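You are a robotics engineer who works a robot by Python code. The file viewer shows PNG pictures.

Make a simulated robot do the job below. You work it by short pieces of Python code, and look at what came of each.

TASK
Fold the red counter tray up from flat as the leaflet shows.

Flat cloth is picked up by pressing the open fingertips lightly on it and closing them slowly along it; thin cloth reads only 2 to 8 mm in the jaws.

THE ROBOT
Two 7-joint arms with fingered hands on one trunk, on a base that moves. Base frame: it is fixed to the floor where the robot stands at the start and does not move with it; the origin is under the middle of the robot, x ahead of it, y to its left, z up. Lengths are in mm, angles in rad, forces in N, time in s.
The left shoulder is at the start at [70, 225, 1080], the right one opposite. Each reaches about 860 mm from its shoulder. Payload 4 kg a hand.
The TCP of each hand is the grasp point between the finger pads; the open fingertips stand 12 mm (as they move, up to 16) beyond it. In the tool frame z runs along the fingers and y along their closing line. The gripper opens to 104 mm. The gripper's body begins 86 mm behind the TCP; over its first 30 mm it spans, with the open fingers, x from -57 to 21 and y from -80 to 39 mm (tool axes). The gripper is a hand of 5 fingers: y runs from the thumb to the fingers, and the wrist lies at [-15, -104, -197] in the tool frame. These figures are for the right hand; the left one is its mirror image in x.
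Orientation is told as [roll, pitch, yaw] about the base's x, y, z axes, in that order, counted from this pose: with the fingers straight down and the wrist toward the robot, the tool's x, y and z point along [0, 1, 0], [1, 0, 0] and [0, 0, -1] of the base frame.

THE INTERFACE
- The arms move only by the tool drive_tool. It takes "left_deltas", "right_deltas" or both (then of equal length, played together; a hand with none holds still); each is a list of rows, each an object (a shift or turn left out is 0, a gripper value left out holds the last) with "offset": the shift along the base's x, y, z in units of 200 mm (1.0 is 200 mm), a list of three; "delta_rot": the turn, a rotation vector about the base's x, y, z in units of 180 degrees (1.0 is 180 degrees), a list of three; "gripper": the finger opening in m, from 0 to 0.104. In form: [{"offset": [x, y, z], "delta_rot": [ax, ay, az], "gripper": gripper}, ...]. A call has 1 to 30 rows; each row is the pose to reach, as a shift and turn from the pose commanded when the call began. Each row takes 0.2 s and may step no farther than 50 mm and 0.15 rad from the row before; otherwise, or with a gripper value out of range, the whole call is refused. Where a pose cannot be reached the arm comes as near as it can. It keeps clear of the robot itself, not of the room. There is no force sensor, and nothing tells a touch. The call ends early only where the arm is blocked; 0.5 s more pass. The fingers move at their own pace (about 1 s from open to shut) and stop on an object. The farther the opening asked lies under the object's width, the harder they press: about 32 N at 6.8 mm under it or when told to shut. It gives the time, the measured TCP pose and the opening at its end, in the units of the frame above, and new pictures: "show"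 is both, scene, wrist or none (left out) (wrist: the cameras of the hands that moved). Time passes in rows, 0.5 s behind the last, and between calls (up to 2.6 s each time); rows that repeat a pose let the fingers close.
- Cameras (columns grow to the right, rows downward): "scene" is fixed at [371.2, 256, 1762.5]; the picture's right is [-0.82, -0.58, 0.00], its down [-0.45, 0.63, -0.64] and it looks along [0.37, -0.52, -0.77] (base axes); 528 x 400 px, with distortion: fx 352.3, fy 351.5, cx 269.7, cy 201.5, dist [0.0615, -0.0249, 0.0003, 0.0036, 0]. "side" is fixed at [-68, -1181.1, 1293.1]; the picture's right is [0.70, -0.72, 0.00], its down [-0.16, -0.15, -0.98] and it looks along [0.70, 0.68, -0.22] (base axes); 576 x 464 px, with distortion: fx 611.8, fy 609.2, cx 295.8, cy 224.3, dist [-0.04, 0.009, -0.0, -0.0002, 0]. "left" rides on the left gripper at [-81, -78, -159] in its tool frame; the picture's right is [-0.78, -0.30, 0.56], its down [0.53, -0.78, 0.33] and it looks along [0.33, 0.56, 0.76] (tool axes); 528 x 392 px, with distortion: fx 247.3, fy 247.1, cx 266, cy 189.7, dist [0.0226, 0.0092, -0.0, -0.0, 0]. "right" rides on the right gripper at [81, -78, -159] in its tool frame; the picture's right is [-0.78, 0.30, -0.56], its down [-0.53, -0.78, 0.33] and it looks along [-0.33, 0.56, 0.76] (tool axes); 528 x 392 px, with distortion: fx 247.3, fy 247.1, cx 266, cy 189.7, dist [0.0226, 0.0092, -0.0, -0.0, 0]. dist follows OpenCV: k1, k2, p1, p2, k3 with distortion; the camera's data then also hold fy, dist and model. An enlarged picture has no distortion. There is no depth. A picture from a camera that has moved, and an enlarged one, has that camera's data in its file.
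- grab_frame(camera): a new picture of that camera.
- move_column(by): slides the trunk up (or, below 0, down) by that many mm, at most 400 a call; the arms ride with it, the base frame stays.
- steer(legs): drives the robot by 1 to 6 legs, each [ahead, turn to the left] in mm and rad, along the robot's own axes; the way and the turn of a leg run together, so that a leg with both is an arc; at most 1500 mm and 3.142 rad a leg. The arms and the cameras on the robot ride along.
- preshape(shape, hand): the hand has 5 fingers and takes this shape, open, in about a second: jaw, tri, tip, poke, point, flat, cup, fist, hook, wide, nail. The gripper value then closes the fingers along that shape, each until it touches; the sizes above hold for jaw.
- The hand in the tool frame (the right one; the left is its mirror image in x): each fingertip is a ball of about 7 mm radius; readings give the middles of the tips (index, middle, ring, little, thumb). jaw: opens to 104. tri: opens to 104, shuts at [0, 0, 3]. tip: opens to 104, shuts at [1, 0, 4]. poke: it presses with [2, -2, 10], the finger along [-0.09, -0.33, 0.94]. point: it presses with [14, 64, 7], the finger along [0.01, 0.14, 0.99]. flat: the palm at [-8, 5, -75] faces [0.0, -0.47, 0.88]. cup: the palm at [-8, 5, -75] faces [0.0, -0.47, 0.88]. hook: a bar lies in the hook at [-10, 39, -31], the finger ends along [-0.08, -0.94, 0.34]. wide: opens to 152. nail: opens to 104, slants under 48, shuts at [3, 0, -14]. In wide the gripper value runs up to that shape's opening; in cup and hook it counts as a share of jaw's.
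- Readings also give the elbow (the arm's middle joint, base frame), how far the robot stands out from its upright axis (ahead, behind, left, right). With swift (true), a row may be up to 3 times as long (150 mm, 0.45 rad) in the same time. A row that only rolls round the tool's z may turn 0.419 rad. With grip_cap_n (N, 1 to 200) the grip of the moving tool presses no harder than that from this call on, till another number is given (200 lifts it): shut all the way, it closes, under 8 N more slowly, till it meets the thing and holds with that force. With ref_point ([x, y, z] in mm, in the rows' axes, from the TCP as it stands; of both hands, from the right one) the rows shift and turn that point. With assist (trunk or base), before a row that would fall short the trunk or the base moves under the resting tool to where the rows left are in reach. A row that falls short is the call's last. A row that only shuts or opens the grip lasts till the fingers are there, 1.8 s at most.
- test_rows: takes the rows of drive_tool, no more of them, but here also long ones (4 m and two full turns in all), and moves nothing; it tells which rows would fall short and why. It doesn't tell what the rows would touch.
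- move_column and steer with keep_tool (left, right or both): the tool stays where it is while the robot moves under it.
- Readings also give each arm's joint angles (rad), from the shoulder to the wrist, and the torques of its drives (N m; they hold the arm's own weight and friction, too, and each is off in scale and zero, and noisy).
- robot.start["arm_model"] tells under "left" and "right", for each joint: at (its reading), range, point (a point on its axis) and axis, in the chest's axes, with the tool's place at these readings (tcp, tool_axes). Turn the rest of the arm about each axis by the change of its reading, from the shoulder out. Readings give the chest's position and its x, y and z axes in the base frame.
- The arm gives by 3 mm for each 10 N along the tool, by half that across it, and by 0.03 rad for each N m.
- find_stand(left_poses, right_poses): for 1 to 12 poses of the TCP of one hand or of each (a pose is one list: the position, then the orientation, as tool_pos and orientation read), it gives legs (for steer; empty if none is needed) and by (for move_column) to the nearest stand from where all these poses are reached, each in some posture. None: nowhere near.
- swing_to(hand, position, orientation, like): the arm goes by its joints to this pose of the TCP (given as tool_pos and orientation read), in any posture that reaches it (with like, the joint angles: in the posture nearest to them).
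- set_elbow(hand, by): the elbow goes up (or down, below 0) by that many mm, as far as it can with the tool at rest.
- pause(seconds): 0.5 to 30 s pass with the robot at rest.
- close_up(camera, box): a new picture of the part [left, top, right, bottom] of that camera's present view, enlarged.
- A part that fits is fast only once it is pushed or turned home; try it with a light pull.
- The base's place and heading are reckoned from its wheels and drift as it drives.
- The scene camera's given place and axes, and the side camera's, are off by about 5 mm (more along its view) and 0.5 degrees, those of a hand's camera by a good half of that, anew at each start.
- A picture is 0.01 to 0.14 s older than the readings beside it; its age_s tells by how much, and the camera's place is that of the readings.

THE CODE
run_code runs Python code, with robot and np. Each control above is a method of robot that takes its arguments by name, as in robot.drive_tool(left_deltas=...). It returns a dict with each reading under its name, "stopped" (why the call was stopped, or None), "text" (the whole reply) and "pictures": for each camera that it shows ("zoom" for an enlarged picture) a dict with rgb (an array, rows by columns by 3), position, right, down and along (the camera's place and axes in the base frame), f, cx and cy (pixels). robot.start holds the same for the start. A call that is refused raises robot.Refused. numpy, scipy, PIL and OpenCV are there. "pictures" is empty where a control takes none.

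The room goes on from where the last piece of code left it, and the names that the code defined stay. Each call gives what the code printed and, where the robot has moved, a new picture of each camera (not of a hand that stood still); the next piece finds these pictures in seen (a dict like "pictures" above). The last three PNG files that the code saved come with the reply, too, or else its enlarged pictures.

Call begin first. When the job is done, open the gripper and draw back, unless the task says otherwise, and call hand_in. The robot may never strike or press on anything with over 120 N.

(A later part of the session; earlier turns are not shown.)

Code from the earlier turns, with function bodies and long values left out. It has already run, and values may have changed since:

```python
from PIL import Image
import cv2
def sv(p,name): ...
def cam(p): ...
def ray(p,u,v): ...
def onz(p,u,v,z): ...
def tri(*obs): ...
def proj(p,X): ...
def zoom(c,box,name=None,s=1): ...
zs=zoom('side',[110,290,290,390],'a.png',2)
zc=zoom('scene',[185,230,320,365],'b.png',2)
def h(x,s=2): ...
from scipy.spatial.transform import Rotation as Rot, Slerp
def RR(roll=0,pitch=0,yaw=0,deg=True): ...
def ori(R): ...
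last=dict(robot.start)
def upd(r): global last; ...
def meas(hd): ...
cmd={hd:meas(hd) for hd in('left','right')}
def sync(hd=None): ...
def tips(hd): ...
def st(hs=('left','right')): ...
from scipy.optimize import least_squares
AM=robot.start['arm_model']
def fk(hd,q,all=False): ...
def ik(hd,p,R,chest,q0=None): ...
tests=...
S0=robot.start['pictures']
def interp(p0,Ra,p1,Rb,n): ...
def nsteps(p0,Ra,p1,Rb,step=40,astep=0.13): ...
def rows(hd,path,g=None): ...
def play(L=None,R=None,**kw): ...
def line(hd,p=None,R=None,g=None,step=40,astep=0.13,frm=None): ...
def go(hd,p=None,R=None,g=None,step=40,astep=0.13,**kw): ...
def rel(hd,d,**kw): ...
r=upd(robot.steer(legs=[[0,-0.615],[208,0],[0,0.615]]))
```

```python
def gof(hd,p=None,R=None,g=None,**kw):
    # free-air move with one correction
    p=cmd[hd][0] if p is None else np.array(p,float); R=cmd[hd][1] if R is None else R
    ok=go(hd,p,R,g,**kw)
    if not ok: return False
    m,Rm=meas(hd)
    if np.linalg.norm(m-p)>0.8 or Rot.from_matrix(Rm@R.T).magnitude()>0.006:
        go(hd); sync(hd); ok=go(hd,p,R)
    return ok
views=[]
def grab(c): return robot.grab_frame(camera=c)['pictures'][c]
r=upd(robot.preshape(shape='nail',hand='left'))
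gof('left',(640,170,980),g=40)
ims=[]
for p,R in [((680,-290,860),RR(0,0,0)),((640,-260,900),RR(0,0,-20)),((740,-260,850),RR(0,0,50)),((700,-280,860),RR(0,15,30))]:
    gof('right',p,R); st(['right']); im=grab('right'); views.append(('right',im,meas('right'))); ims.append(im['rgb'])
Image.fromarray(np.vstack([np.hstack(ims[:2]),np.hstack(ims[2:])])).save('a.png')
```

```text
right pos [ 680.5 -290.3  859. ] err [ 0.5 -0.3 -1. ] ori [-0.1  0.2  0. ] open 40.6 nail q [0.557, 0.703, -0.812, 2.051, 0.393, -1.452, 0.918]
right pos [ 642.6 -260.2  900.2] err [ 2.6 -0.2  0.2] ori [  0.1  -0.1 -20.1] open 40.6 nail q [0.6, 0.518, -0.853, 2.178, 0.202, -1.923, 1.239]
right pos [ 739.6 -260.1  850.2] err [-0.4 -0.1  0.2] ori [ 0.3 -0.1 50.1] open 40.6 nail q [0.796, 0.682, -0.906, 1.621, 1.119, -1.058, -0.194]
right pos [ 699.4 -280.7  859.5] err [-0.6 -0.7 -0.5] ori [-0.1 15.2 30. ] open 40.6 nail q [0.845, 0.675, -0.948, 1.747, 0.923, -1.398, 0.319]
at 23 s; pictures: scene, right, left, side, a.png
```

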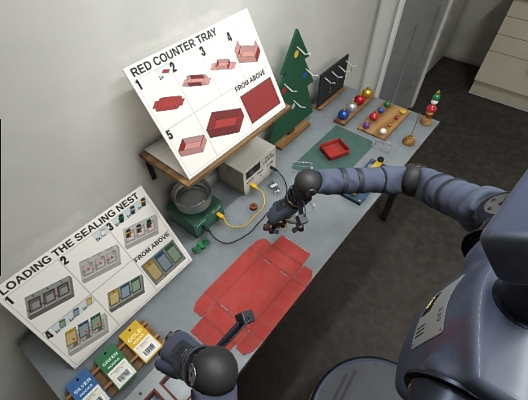

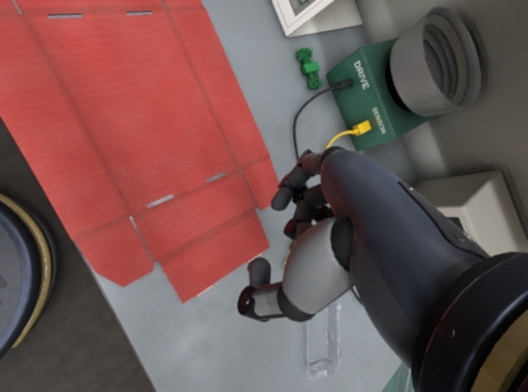

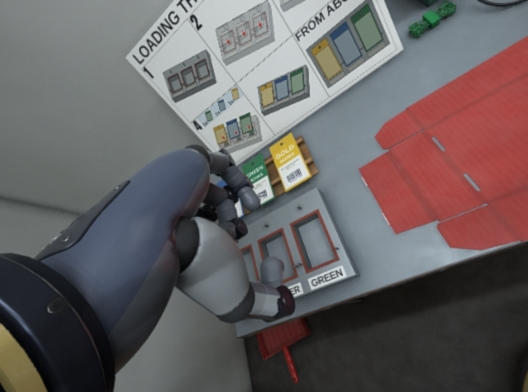

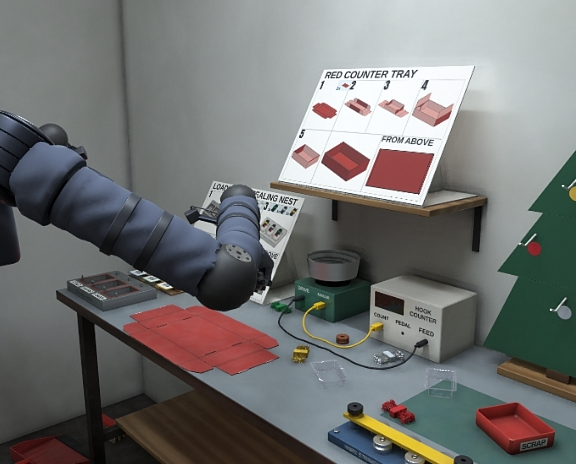

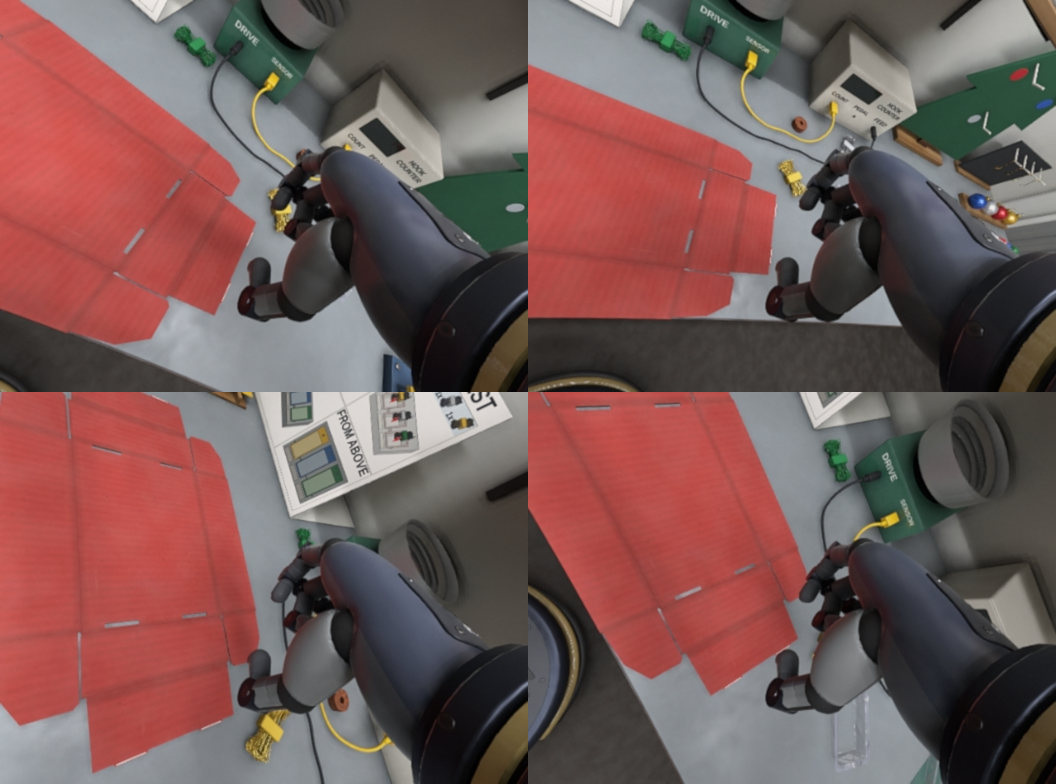

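```python
ims=[]
for p,R in [((700,-230,900),RR(0,0,80)),((700,-330,950),RR(10,0,60))]:
    gof('right',p,R); im=grab('right'); views.append(('right',im,meas('right'))); ims.append(im['rgb'])
gof('right',(660,-400,960),RR(0,0,40))
for p,R in [((680,40,880),RR(0,0,0)),((640,0,900),RR(0,0,20)),((740,20,860),RR(0,0,-50)),((700,40,870),RR(0,15,-30)),((700,-10,900),RR(0,0,-80)),((700,90,950),RR(-10,0,-60))]:
    gof('left',p,R); im=grab('left'); views.append(('left',im,meas('left'))); ims.append(im['rgb'])
st()
Image.fromarray(np.vstack([np.hstack(ims[i:i+2]) for i in range(0,8,2)])).save('a.png')
def ortho(p,z,x0=540,x1=860,y0=-380,y1=140,s=2.5):
    ys=np.arange(y1,y0,-1/s);xs=np.arange(x1,x0,-1/s)
    Y,X=np.meshgrid(ys,xs)
    uv=proj(p,np.c_[X.ravel(),Y.ravel(),np.full(X.size,z)]).reshape(X.shape+(2,)).astype(np.float32)
    return cv2.remap(p['rgb'],uv[...,0],uv[...,1],cv2.INTER_CUBIC)
Image.fromarray(ortho(views[5][1],745)).save('b.png')
Image.fromarray(ortho(views[-1][1],745)).save('c.png')
```

```text
left pos [698.9  91.9 950.8] err [-1.1  1.9  0.8] ori [-10.4  -0.1 -59.8] open 40.4 nail q [0.873, 0.846, -0.733, 1.646, 1.574, -1.344, -0.426]
right pos [ 661.6 -400.6  959.1] err [ 1.6 -0.6 -0.9] ori [-0.1  0.2 39.9] open 40.6 nail q [0.689, 1.213, -0.665, 2.005, 1.379, -1.091, -0.063]
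at 45 s; pictures: scene, right, left, side, a.png, b.png, c.png
```

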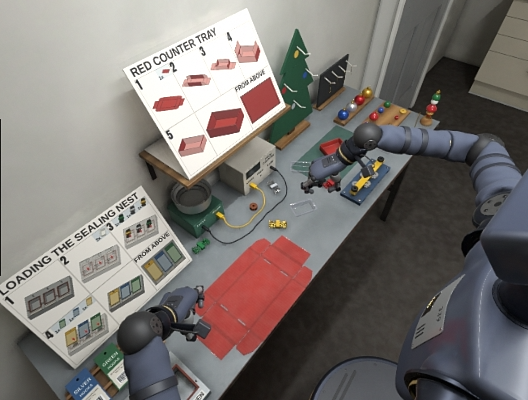

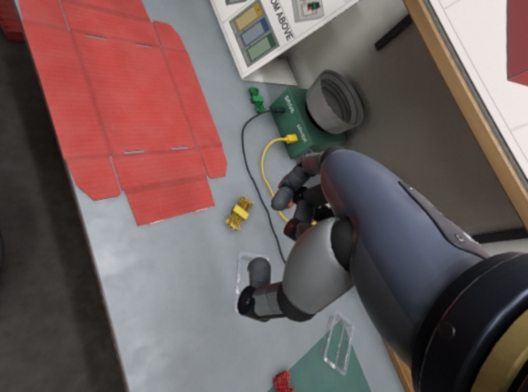

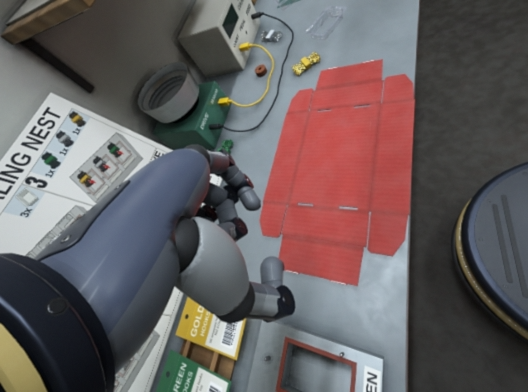

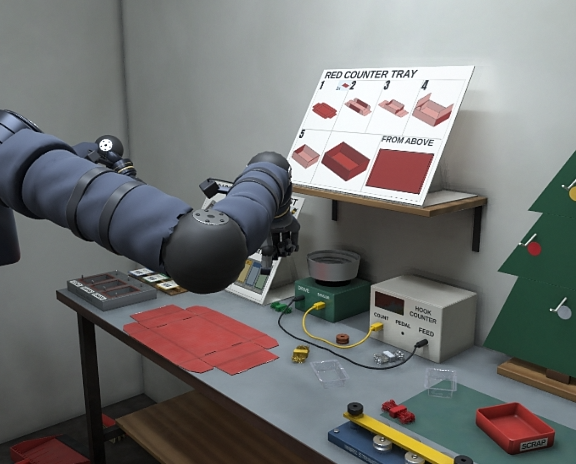

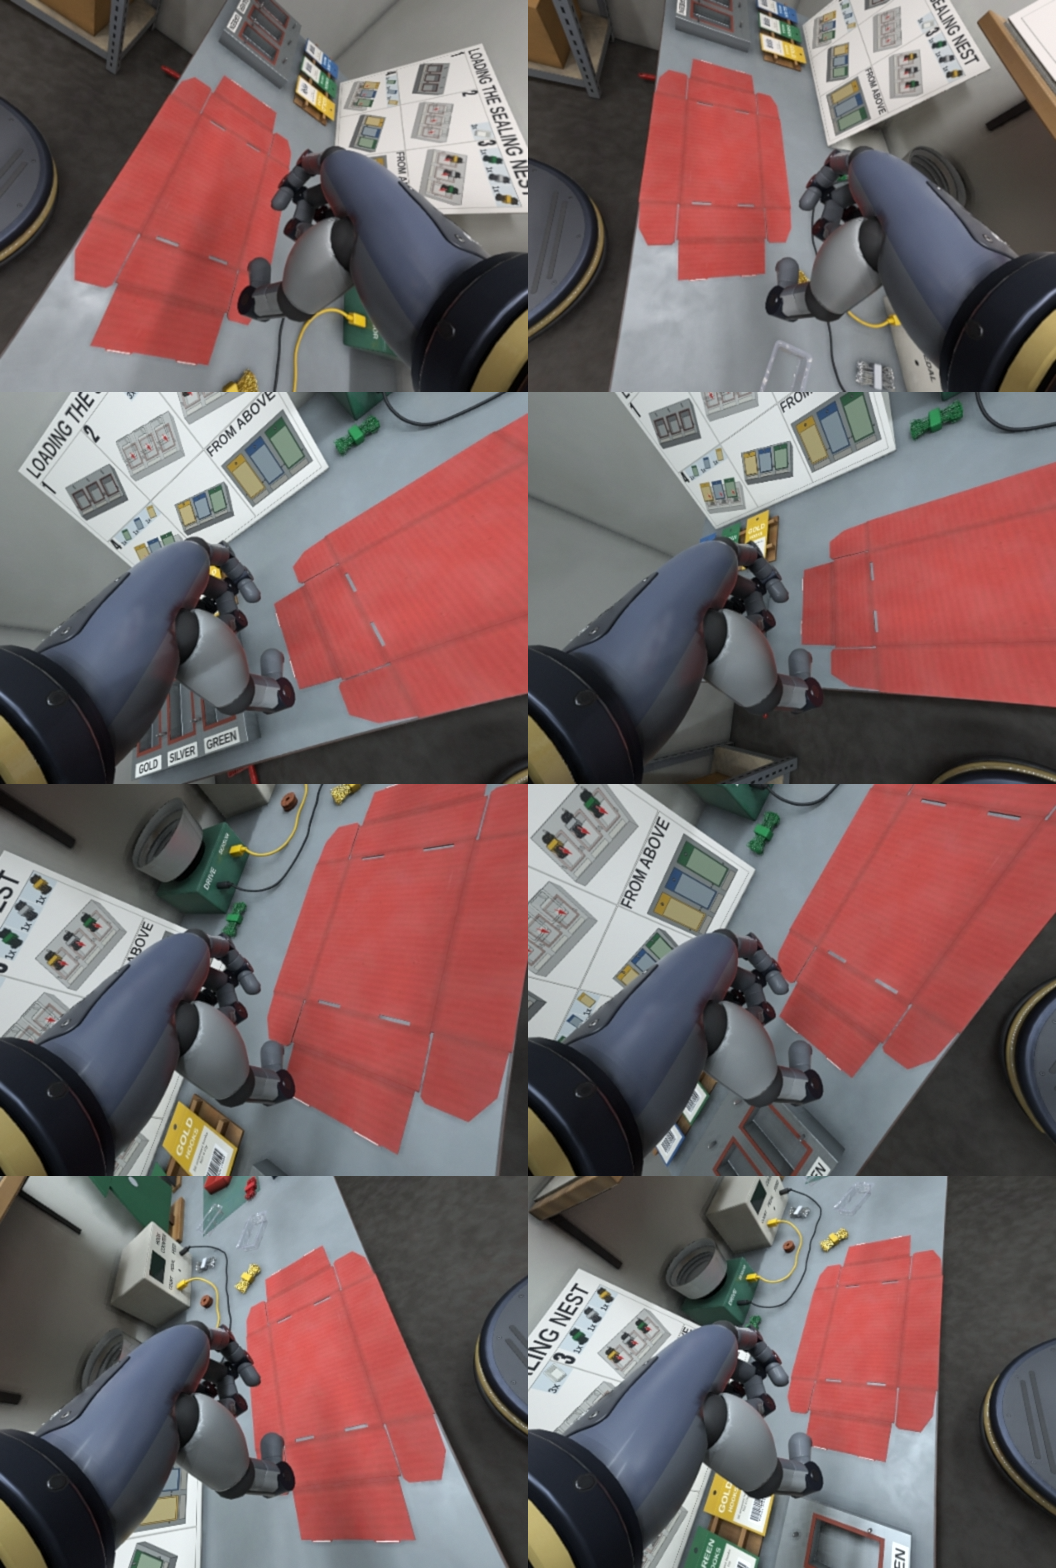

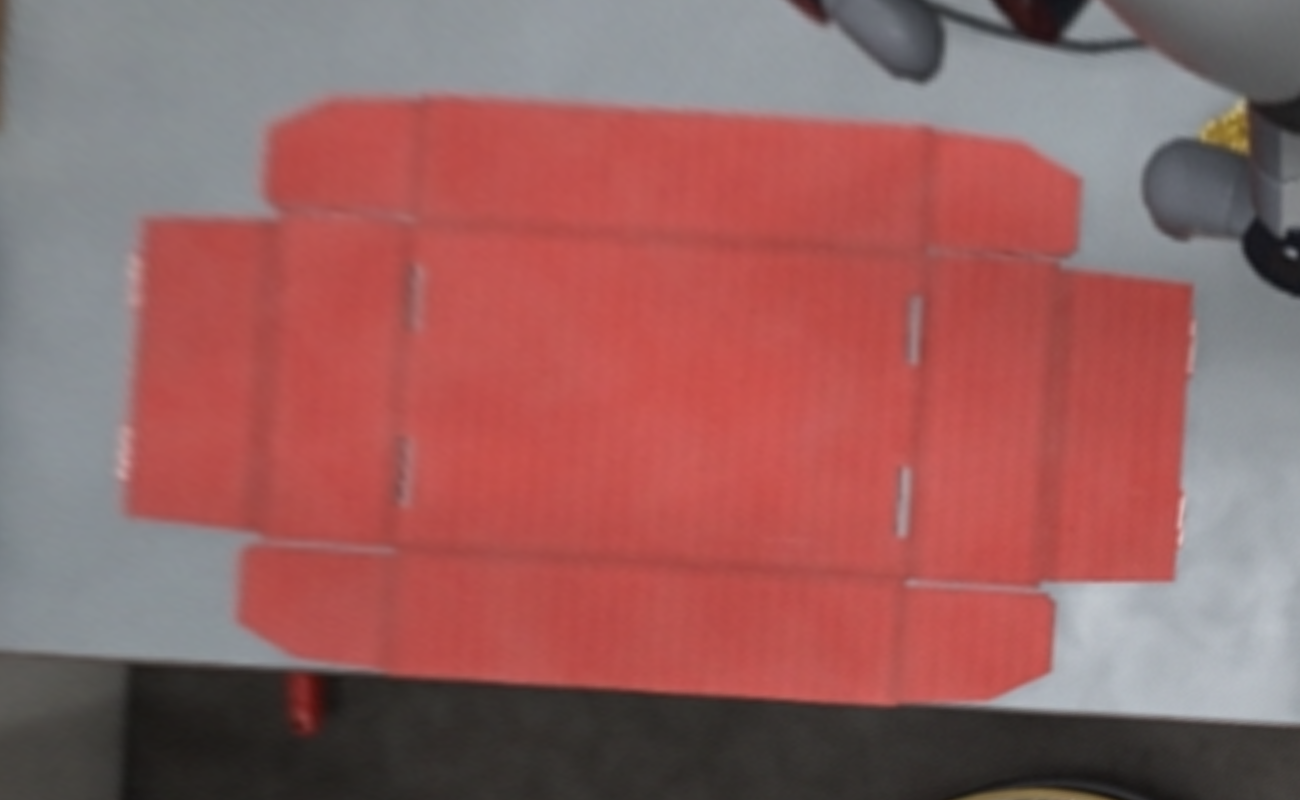

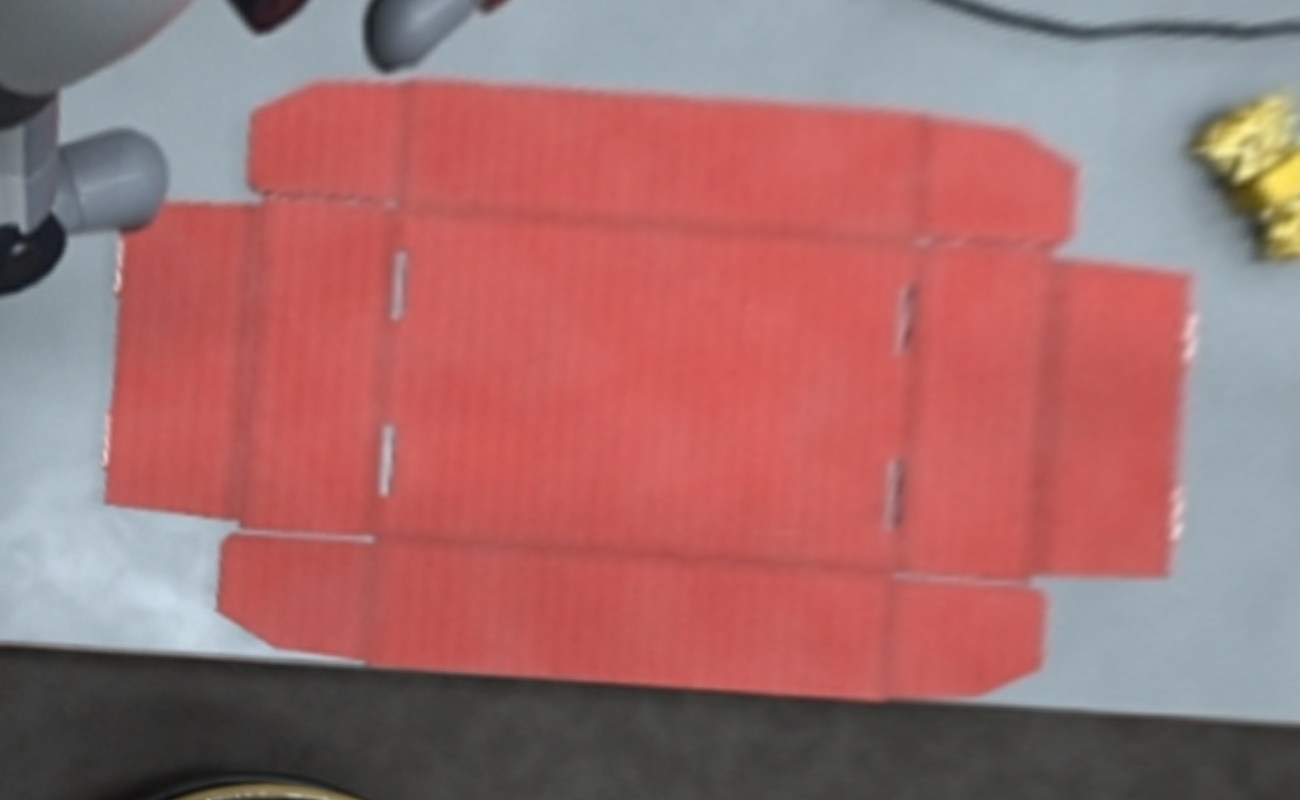

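```python
from scipy.ndimage import map_coordinates, gaussian_filter
def red(im):
    f=im.astype(float); return np.clip((f[...,0]-(f[...,1]+f[...,2])/2),0,None)
def corr(p,c):
    # c: 3 translation (camera axes), 3 rotation (camera axes, mrad)
    M=np.array([p['right'],p['down'],p['along']],float).T
    U,_,Vt=np.linalg.svd(M);M=U@Vt
    q=dict(p);q['position']=np.array(p['position'])+M@c[:3];M2=M@Rot.from_rotvec(np.array(c[3:6])/1000).as_matrix()
    q['right'],q['down'],q['along']=M2.T;return q
def outline(d):
    AH,Be,Bf,w1,w2,c1,c2=d
    E=[]
    for s in(1,-1):
        E.append(((s*AH,-95),(s*AH,95),(s,0),14))
        for t in(1,-1):
            E.append(((s*74,t*Be),(s*95,t*Be),(0,t),4))
            E.append(((s*w1,t*172),(s*w2,t*206),(s,0),5))
            E.append(((s*c1,t*146),(s*c2,t*160),(s*.83,t*.55),3))
        E.append(((-20,s*Bf),(20,s*Bf),(0,s),6))
    P=[];N=[]
    for a,b,n,k in E:
        for u in np.linspace(0,1,k): P.append(np.array(a)*(1-u)+np.array(b)*u);N.append(n)
    return np.array(P),np.array(N,float)
def toW(ab,pose):
    cx,cy,z,ps=pose;c,s=np.cos(np.radians(ps)),np.sin(np.radians(ps))
    return np.c_[cx+c*ab[:,0]-s*ab[:,1],cy+s*ab[:,0]+c*ab[:,1],np.full(len(ab),z)]
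allv=[(c,im) for c,im,_ in views]+[('scene',zc),('side',zs)]
names=['left','right','scene','side']
x=np.r_[703,-117,745,-3.8,117,164,211,62,60,112,103,np.zeros(24)]
def unpack(x): return x[:4],x[4:11],{n:x[11+6*i:17+6*i] for i,n in enumerate(names)}
reds=[gaussian_filter(red(im['rgb']),0.5) for c,im in allv]
for it,rng in enumerate([14,8,4,3,3]):
    pose,d,C=unpack(x);P,N=outline(d);obs=[]
    for (c,im),rd in zip(allv,reds):
        q=corr(im,C[c]);ts=np.linspace(-rng,rng,81);idx=[];uvs=[];ns=[]
        for i in range(len(P)):
            uv=proj(q,toW(P[i]+ts[:,None]*N[i],pose))
            if uv.min()<2 or uv[:,0].max()>rd.shape[1]-3 or uv[:,1].max()>rd.shape[0]-3: continue
            v=map_coordinates(rd,uv.T[::-1],order=1)
            if v[:6].mean()<55 or v[-6:].mean()>25: continue
            lv=(v[:6].mean()+v[-6:].mean())/2;j=np.where(v>lv)[0].max()
            if j>=80: continue
            f=(v[j]-lv)/(v[j]-v[j+1]);e=uv[j]+(uv[j+1]-uv[j])*f
            tt=np.diff(proj(q,toW(np.array([P[i],P[i]+[-N[i][1],N[i][0]]]),pose)),axis=0)[0];n=np.array([tt[1],-tt[0]])/np.linalg.norm(tt)
            idx.append(i);uvs.append(e);ns.append(n)
        obs.append((np.array(idx),np.array(uvs),np.array(ns)))
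    def res(x):
        pose,d,C=unpack(x);P,N=outline(d);o=[]
        for (c,im),(idx,uvs,ns) in zip(allv,obs):
            if len(idx): o.append(((proj(corr(im,C[c]),toW(P[idx],pose))-uvs)*ns).sum(1)*(1 if c in('left','right') else .7))
        for n in names:
            k=0.6 if n in('left','right') else 1
            o.append(C[n]/np.array([5,5,8,9,9,9])/k*1.0)
        return np.concatenate(o)
    s=least_squares(res,x,loss='soft_l1');x=s.x
    print(it,np.median(np.abs(s.fun)),np.std(s.fun),[len(o[0]) for o in obs])
pose,dd,CAL=unpack(x);print(np.round(pose,2).tolist(),dd,CAL)
```

```text
0 0.2681669061968469 0.777707022957807 [46, 50, 52, 50, 73, 86, 49, 52, 55, 51, 78, 88, 58, 84]
1 0.18524661166511402 0.4484370675352597 [46, 50, 52, 51, 79, 88, 49, 52, 54, 52, 78, 87, 88, 88]
2 0.16418513925418882 0.34366670234515734 [47, 50, 52, 48, 79, 88, 49, 53, 56, 50, 77, 87, 88, 88]
3 0.1331069687802905 0.3070155728771266 [47, 50, 49, 48, 75, 80, 49, 53, 56, 50, 71, 87, 88, 88]
4 0.13413523080999118 0.307334887535872 [47, 50, 49, 48, 71, 79, 49, 53, 56, 50, 72, 87, 88, 88]
[703.12, -119.16, 740.06, -4.02] [118.7 165.6 213.8  63.4  61.3 111.6 104. ] {'left': array([ -1.5,  -4.6,   0.8, -12.8,   7.3,   1.5]), 'right': array([-0.9, -1.2, -1.7, -3.4,  6.2,  7. ]), 'scene': array([-0.8, -0.9,  4.5,  4.8, -4.1,  8. ]), 'side': array([-5.1,  2.9, -9.7, -2.5,  1.1, -1.8])}
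at 45 s; pictures: none, as the robot has not moved
```

```python
def grab(c):
    p=robot.grab_frame(camera=c)['pictures'][c]; return corr(p,CAL[c])
def zoom(c,box,name=None,s=1):
    p=robot.close_up(camera=c,box=[float(b) for b in box])['pictures']['zoom']
    if name:
        im=Image.fromarray(p['rgb'])
        if s!=1: im=im.resize((int(im.width*s),int(im.height*s)),Image.LANCZOS)
        im.save(name)
    return corr(p,CAL[c])
def orthoB(p,pose,a0=-130,a1=130,b0=-230,b1=230,s=3,grid=10):
    bs=np.arange(b1,b0,-1/s);as_=np.arange(a1,a0,-1/s)
    Bq,Aq=np.meshgrid(bs,as_)
    uv=proj(p,toW(np.c_[Aq.ravel(),Bq.ravel()],pose)).reshape(Aq.shape+(2,)).astype(np.float32)
    im=cv2.remap(p['rgb'],uv[...,0],uv[...,1],cv2.INTER_CUBIC)
    for b in np.arange(np.ceil(b0/grid)*grid,b1,grid):
        u=int(round((b1-b)*s));cv2.line(im,(u,0),(u,12),(255,255,0),1);cv2.putText(im,str(int(b)),(u-12,25),0,.35,(255,255,0))
    for a in np.arange(np.ceil(a0/grid)*grid,a1,grid):
        v=int(round((a1-a)*s));cv2.line(im,(0,v),(12,v),(255,255,0),1);cv2.putText(im,str(int(a)),(14,v+4),0,.35,(255,255,0))
    return im
z1=zoom('scene',[240,230,320,295])
Image.fromarray(orthoB(z1,pose,-125,125,-225,-80,s=5)).save('a.png')
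z2=zoom('scene',[265,245,305,280])
Image.fromarray(orthoB(z2,pose,-80,0,-180,-90,s=10,grid=5)).save('b.png')
zoom('side',[205,335,285,380],'c.png',2)
```

```text
at 45 s; pictures: a.png, b.png, c.png
```

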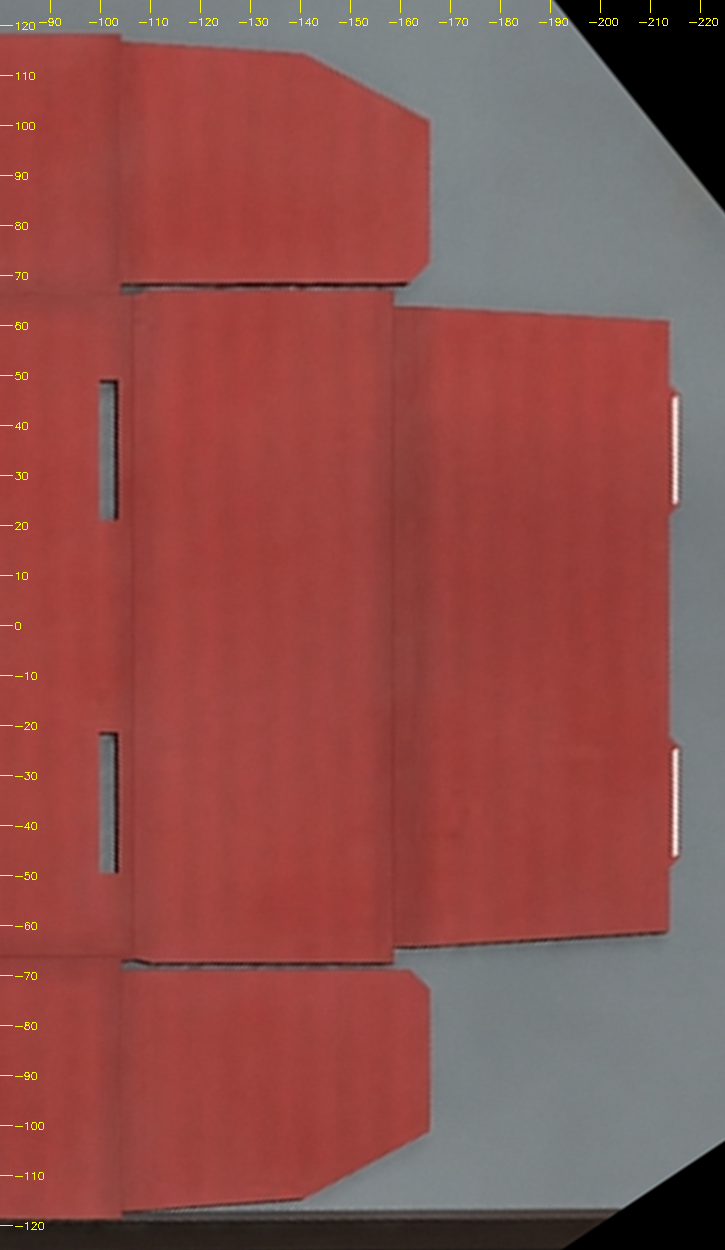

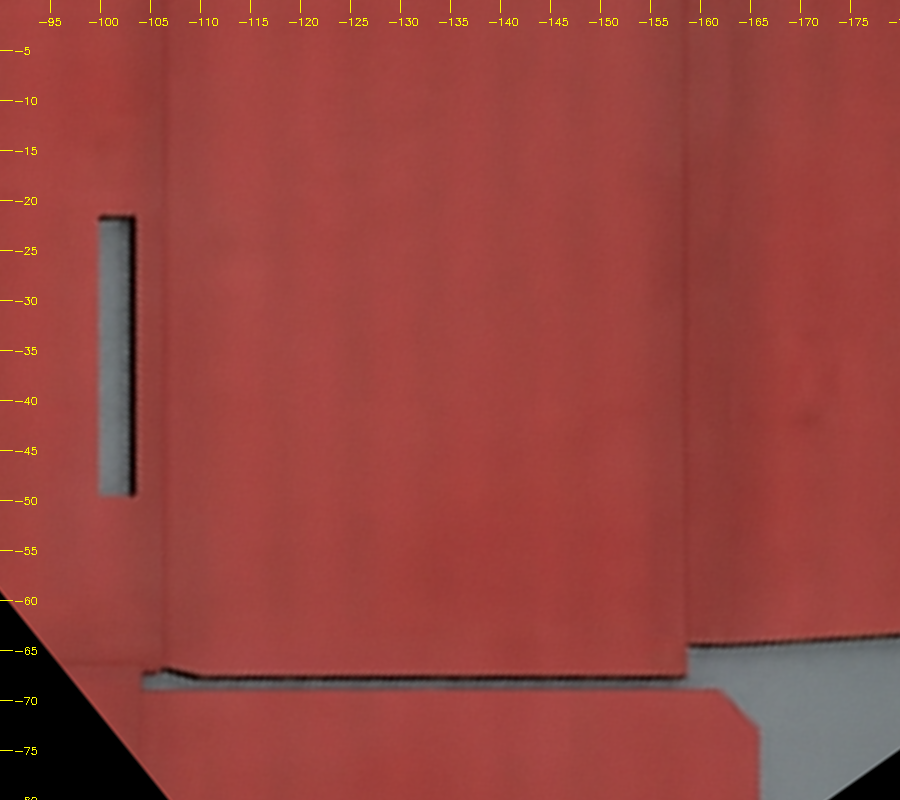

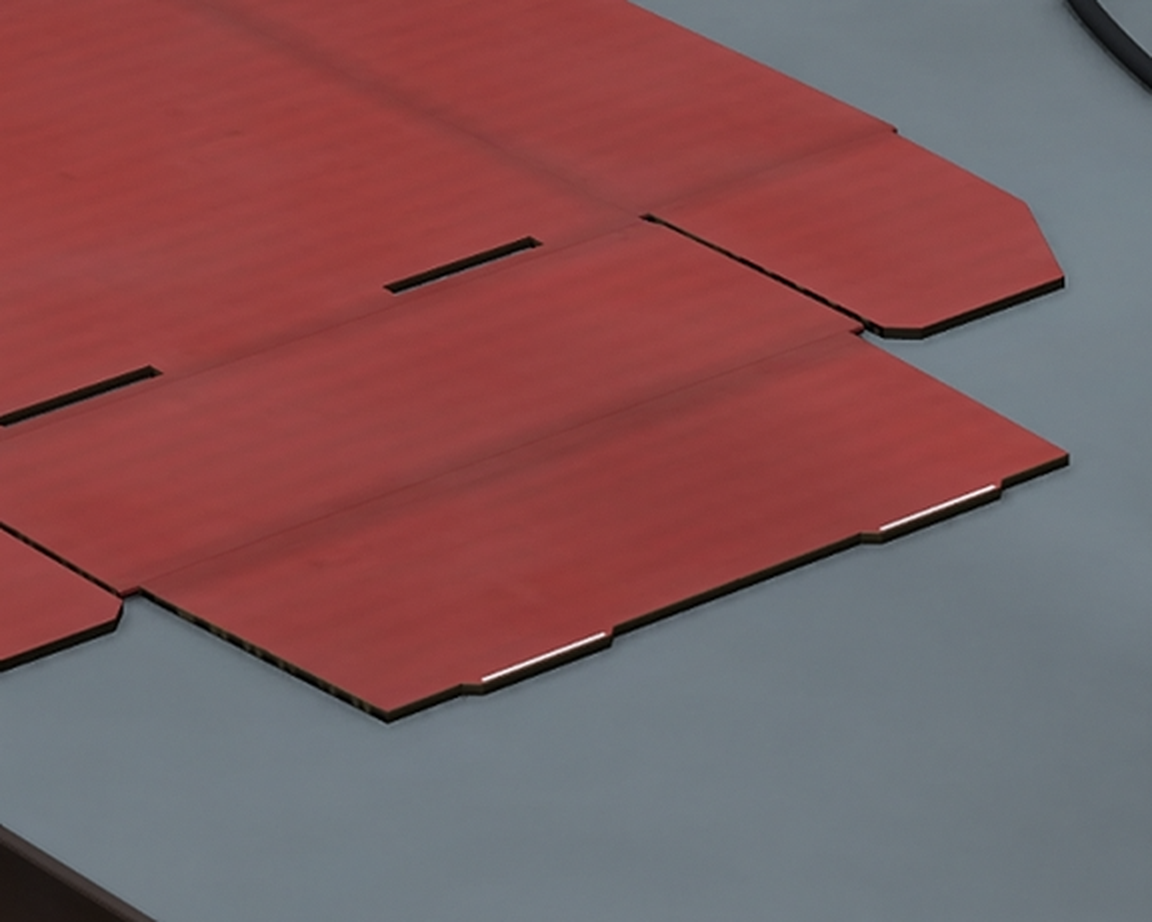

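```python
gof('left',(740,-20,880),RR(0,0,-90))
gof('right',(640,-250,860),RR(0,-25,30))
ims=[]
def box_around(c,X,half,p=None):
    p=p or grab(c);u,v=proj(p,X)[0];dist=np.linalg.norm(np.array(X)-p['position']);hh=half*p['f']/dist
    Hh,Ww=p['rgb'].shape[:2];hw=hh*Ww/Hh
    hw=min(hw,Ww/2);hh=min(hh,Hh/2)
    u=np.clip(u,hw,Ww-hw);v=np.clip(v,hh,Hh-hh)
    return [u-hw,v-hh,u+hw,v+hh]
def za(c,X,half,name=None,s=1): return zoom(c,box_around(c,X,half),name,s)
for sh,g in [('poke',None),('point',None),('tip',70),('jaw',20)]:
    r=upd(robot.preshape(shape=sh,hand='left'))
    if g is not None: go('left',g=g)
    print(sh,last['left_fingertips'])
    X=meas('left')[0]+[0,0,40]
    a=za('right',X,90)['rgb'];b=za('side',X,90)['rgb']
    ims.append(np.hstack([cv2.resize(a,(528,392)),cv2.resize(b,(490,392))]))
Image.fromarray(np.vstack(ims)).save('a.png');st()
```

```text
poke [[-2.8, 6.0, 4.6], [9.7, -3.7, -42.0], [25.3, -8.1, -49.9], [38.0, -8.3, -55.6], [-9.6, 1.0, -38.9]]
point [[-13.7, 64.4, -0.9], [10.3, -8.4, -51.4], [25.0, -10.8, -57.0], [37.7, -11.0, -62.0], [-18.6, 33.3, -27.1]]
tip [[0.0, 41.5, 3.5], [8.3, -4.1, -46.8], [24.4, -6.9, -54.8], [35.7, -8.2, -62.4], [0.2, -43.8, 3.1]]
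jaw [[-6.1, 15.0, 2.5], [11.6, 15.4, 3.3], [27.0, 18.0, 0.1], [41.9, 19.6, -12.0], [0.0, -15.4, 2.2]]
left pos [741.6 -19.9 879.7] err [ 1.6  0.1 -0.3] ori [  0.1   0.2 -89.9] open 19.3 jaw q [0.96, 0.473, -0.897, 1.318, 1.48, -1.368, -0.977]
right pos [ 640.1 -251.4  860. ] err [ 0.1 -1.4  0. ] ori [ -0.3 -24.9  30.3] open 40.6 nail q [0.134, 0.86, -0.654, 2.201, 0.239, -0.681, 0.579]
at 59 s; pictures: scene, right, left, side, a.png
```

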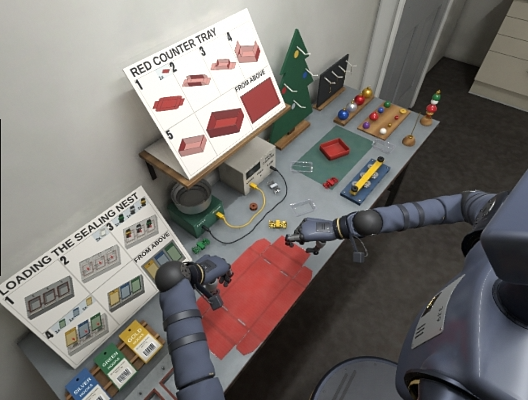

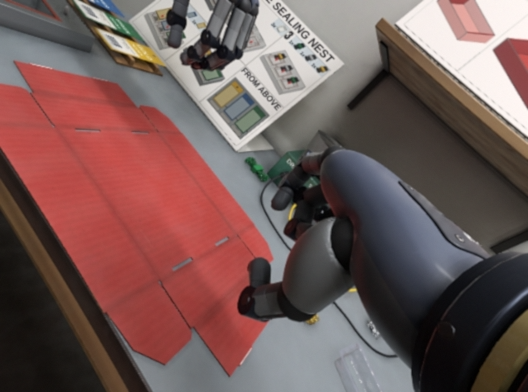

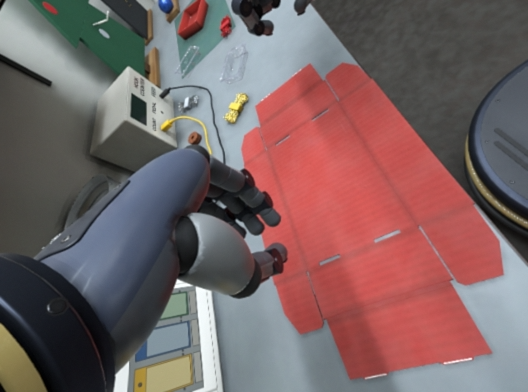

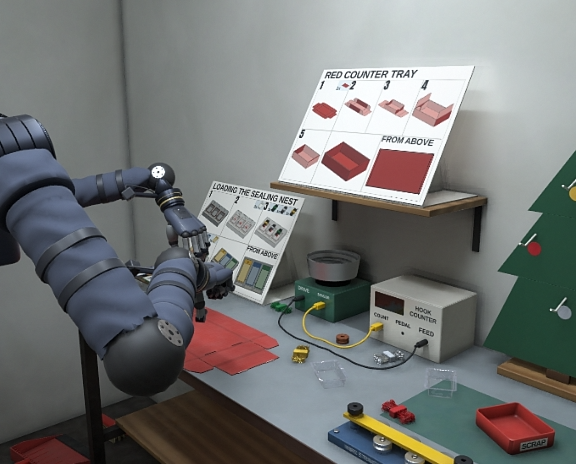

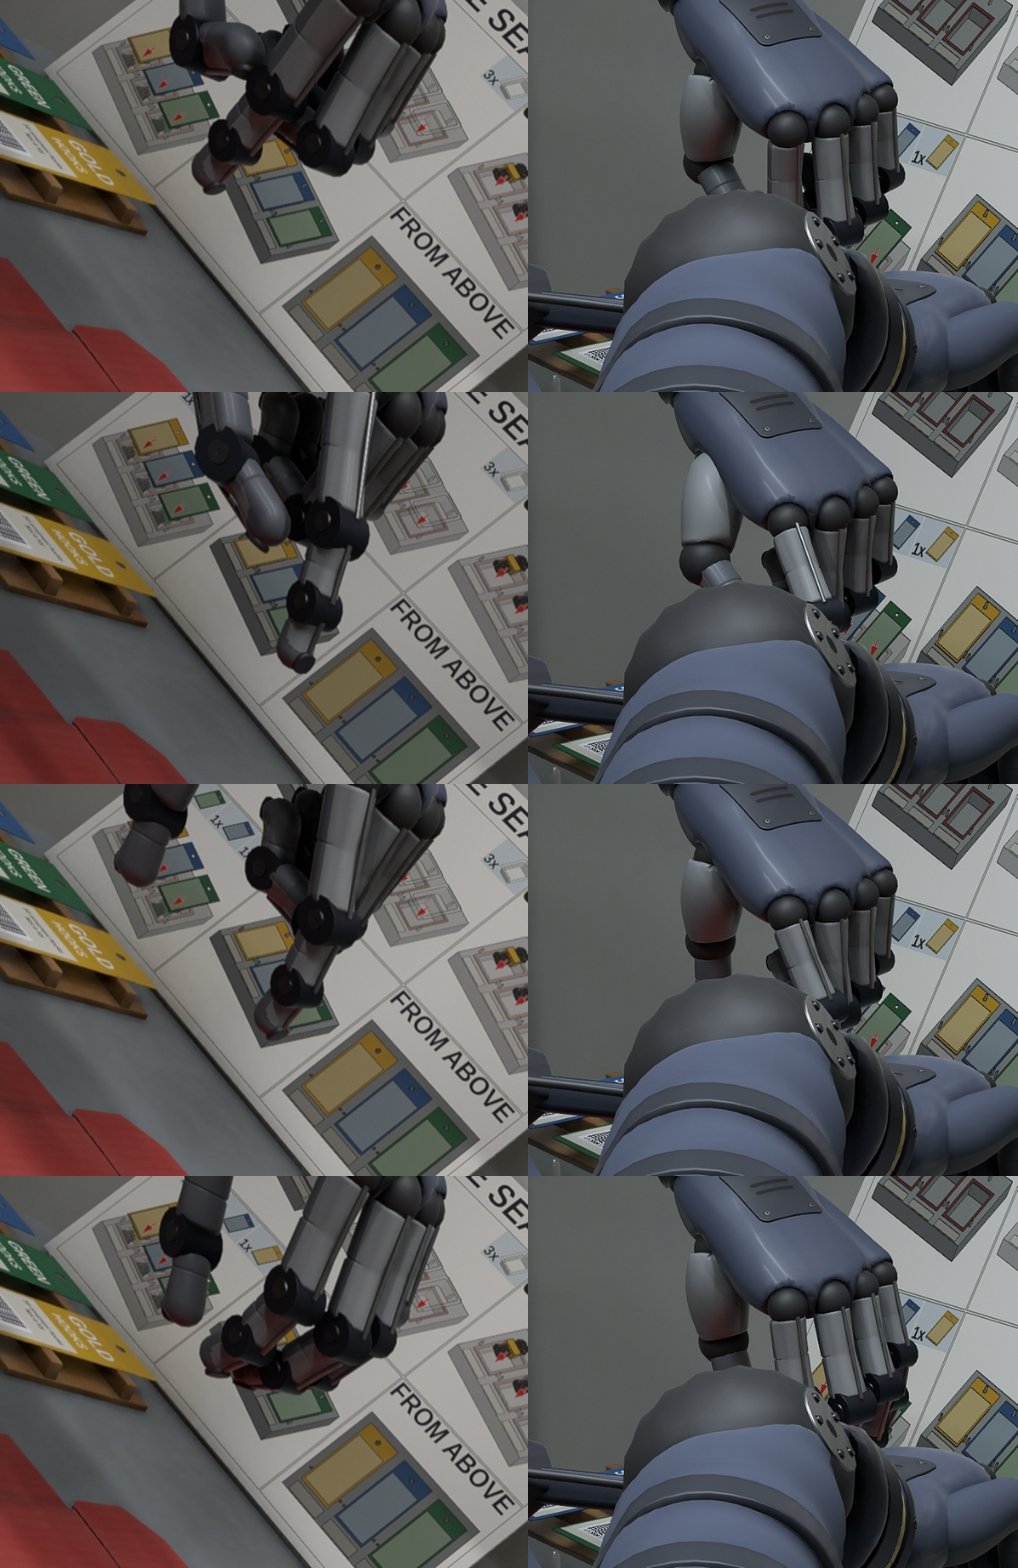

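```python
pose=np.array(pose)
def Bp(a,b,h=0):
    p=toW(np.array([[a,b]],float),pose)[0];p[2]+=h;return p
def toB(X):
    X=np.array(X,float);c,s=np.cos(np.radians(pose[3])),np.sin(np.radians(pose[3]));d=X-pose[:3]
    return np.stack([c*d[...,0]+s*d[...,1],-s*d[...,0]+c*d[...,1],d[...,2]],-1)
def RB(roll=0,pitch=0,yaw=0): return RR(roll,pitch,yaw+pose[3])
def jac(hd):
    q=np.array(last[hd+'_joint angles']);P,RT=fk(hd,q);J=np.zeros((3,7))
    for i in range(7):
        dq=q.copy();dq[i]+=1e-4;J[:,i]=(fk(hd,dq)[0]-P)/1e-4/1000
    return J
def tq(hd): return np.array(last[hd+'_joint torques'])
def force(hd,t0): return -np.linalg.lstsq(jac(hd).T,tq(hd)-t0,rcond=None)[0]
gof('right',Bp(-100,-130,110),RB(0,0,0))
gof('left',Bp(0,58,40),RB(0,0,-90),g=40)
gof('left',Bp(0,58,18),step=10)
t0=tq('left')
for hh in [16,14,12,11,10,9,8]:
    go('left',Bp(0,58,hh)); print(hh,toB(meas('left')[0]),force('left',t0),toB(tips('left'))[:,2])
```

```text
16 [ 0.4 57.3 15.9] [-0.   0.9  1.3] [12.2 12.3 15.5 28.5 12.9]
14 [ 0.7 57.4 13.3] [ 1.7 -0.7 -0.1] [ 9.6  9.7 12.9 25.9 10.3]
12 [ 0.9 57.3 13.1] [0.8 0.  3.1] [ 9.4  9.5 12.7 25.7 10.1]
11 [ 2.1 56.1 14.4] [-1.1  0.5  6.1] [10.7 10.8 14.  27.  11.7]
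10 [ 2.3 55.9 14.3] [ 1.5 -0.8  6.9] [10.6 10.7 13.9 26.9 11.6]
9 [ 2.3 56.  14.2] [-0.5  1.1 11. ] [10.5 10.7 13.8 26.9 11.5]
8 [ 2.3 57.8 13.8] [-0.2  0.  11.8] [10.3  9.6 13.4 26.5 10.8]
at 69 s; pictures: scene, right, left, side
```

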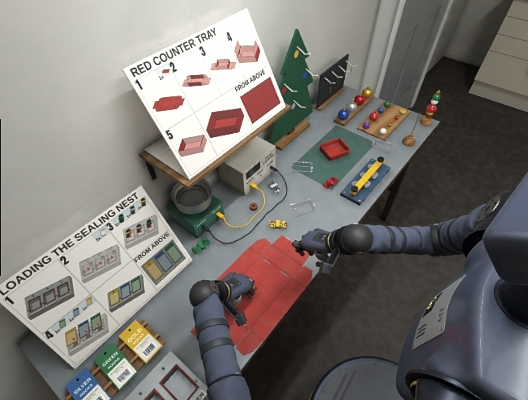

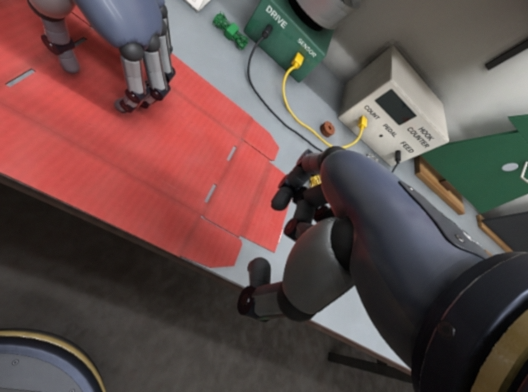

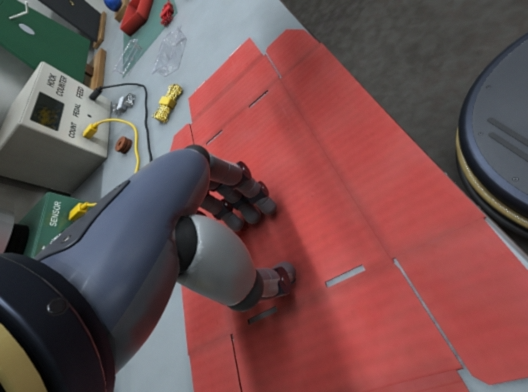

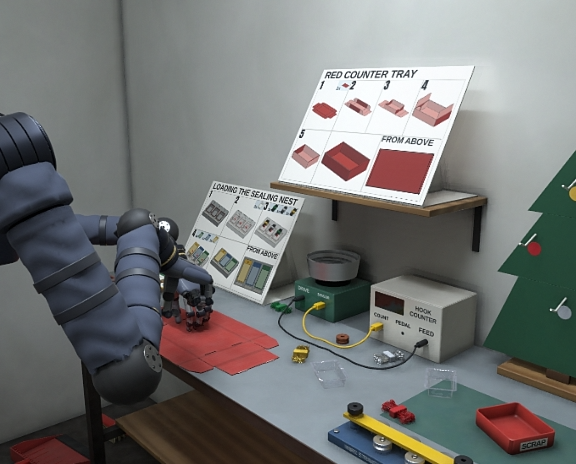

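```python
def at(X,R,tp): return np.array(X,float)-R@np.array(tp,float)
def ftip(hd,i): return np.array(last[hd+'_fingertips'][i],float)
Rn=RB(0,12,0);IX=ftip('right',0);print(IX)
gof('right',at(Bp(60,-70,90),Rn,IX),Rn)
gof('right',at(Bp(131,-60,60),Rn,IX),Rn)
gof('right',at(Bp(131,-60,18),Rn,IX),Rn,step=10)
st()
t0=tq('right')
for hh in [15,13,12,11,10,9,8,7]:
    go('right',at(Bp(131,-60,hh),Rn,IX)); F=force('right',t0);print(hh,toB(tips('right'))[[0,4]].ravel(),F,ftip('right',0))
    if F[2]>4: break
za('side',Bp(120,-60,10),40,'a.png',1.5);za('left',Bp(120,-60,10),50,'b.png',1.5);za('scene',Bp(120,-60,10),50,'c.png',1.5)
```

```text
[  1.7  26.9 -13.9]
left pos [709.9 -62.1 753.8] err [ 2.7 -0.8  5.7] ori [  0.3  -0.1 -94. ] open 40.3 jaw q [0.796, 0.356, -0.981, 1.173, 1.405, -1.182, -1.159]
right pos [ 800.9 -186.7  748.2] err [ 0.6  1.1 -1.9] ori [ 0.2 12.4 -4. ] open 40.6 nail q [0.74, 0.086, -0.721, 1.063, 0.257, -1.274, 0.668]
15 [130.8 -59.1  15.5  77.4 -59.7  28.9] [-0.  -0.4  1.4] [  1.7  26.9 -13.9]
13 [131.2 -59.8  11.1  77.8 -60.4  24.5] [ 0.2 -0.5  0.8] [  1.7  26.9 -13.9]
12 [131.6 -58.6  11.9  78.3 -59.3  25.3] [ 0.8 -0.1  0.2] [  1.7  26.9 -13.9]
11 [131.6 -58.6  12.   78.3 -59.3  25.4] [0.2 0.3 0.5] [  1.7  26.9 -13.9]
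10 [131.2 -59.7  10.3  77.8 -60.4  23.7] [0.8 0.4 0.5] [  1.7  26.9 -13.9]
9 [132.  -59.3   9.3  78.6 -60.   22.7] [-0.2  0.4  0.5] [  1.7  26.9 -13.9]
8 [131.6 -60.    7.8  78.3 -60.5  21.2] [-1.4 -0.7  3. ] [  1.7  26.9 -13.9]
7 [133.3 -61.6   6.2  79.7 -61.   19.8] [-1.5 -0.4  2.5] [  0.4  27.2 -13.8]
at 82 s; pictures: scene, right, side, a.png, b.png, c.png
```

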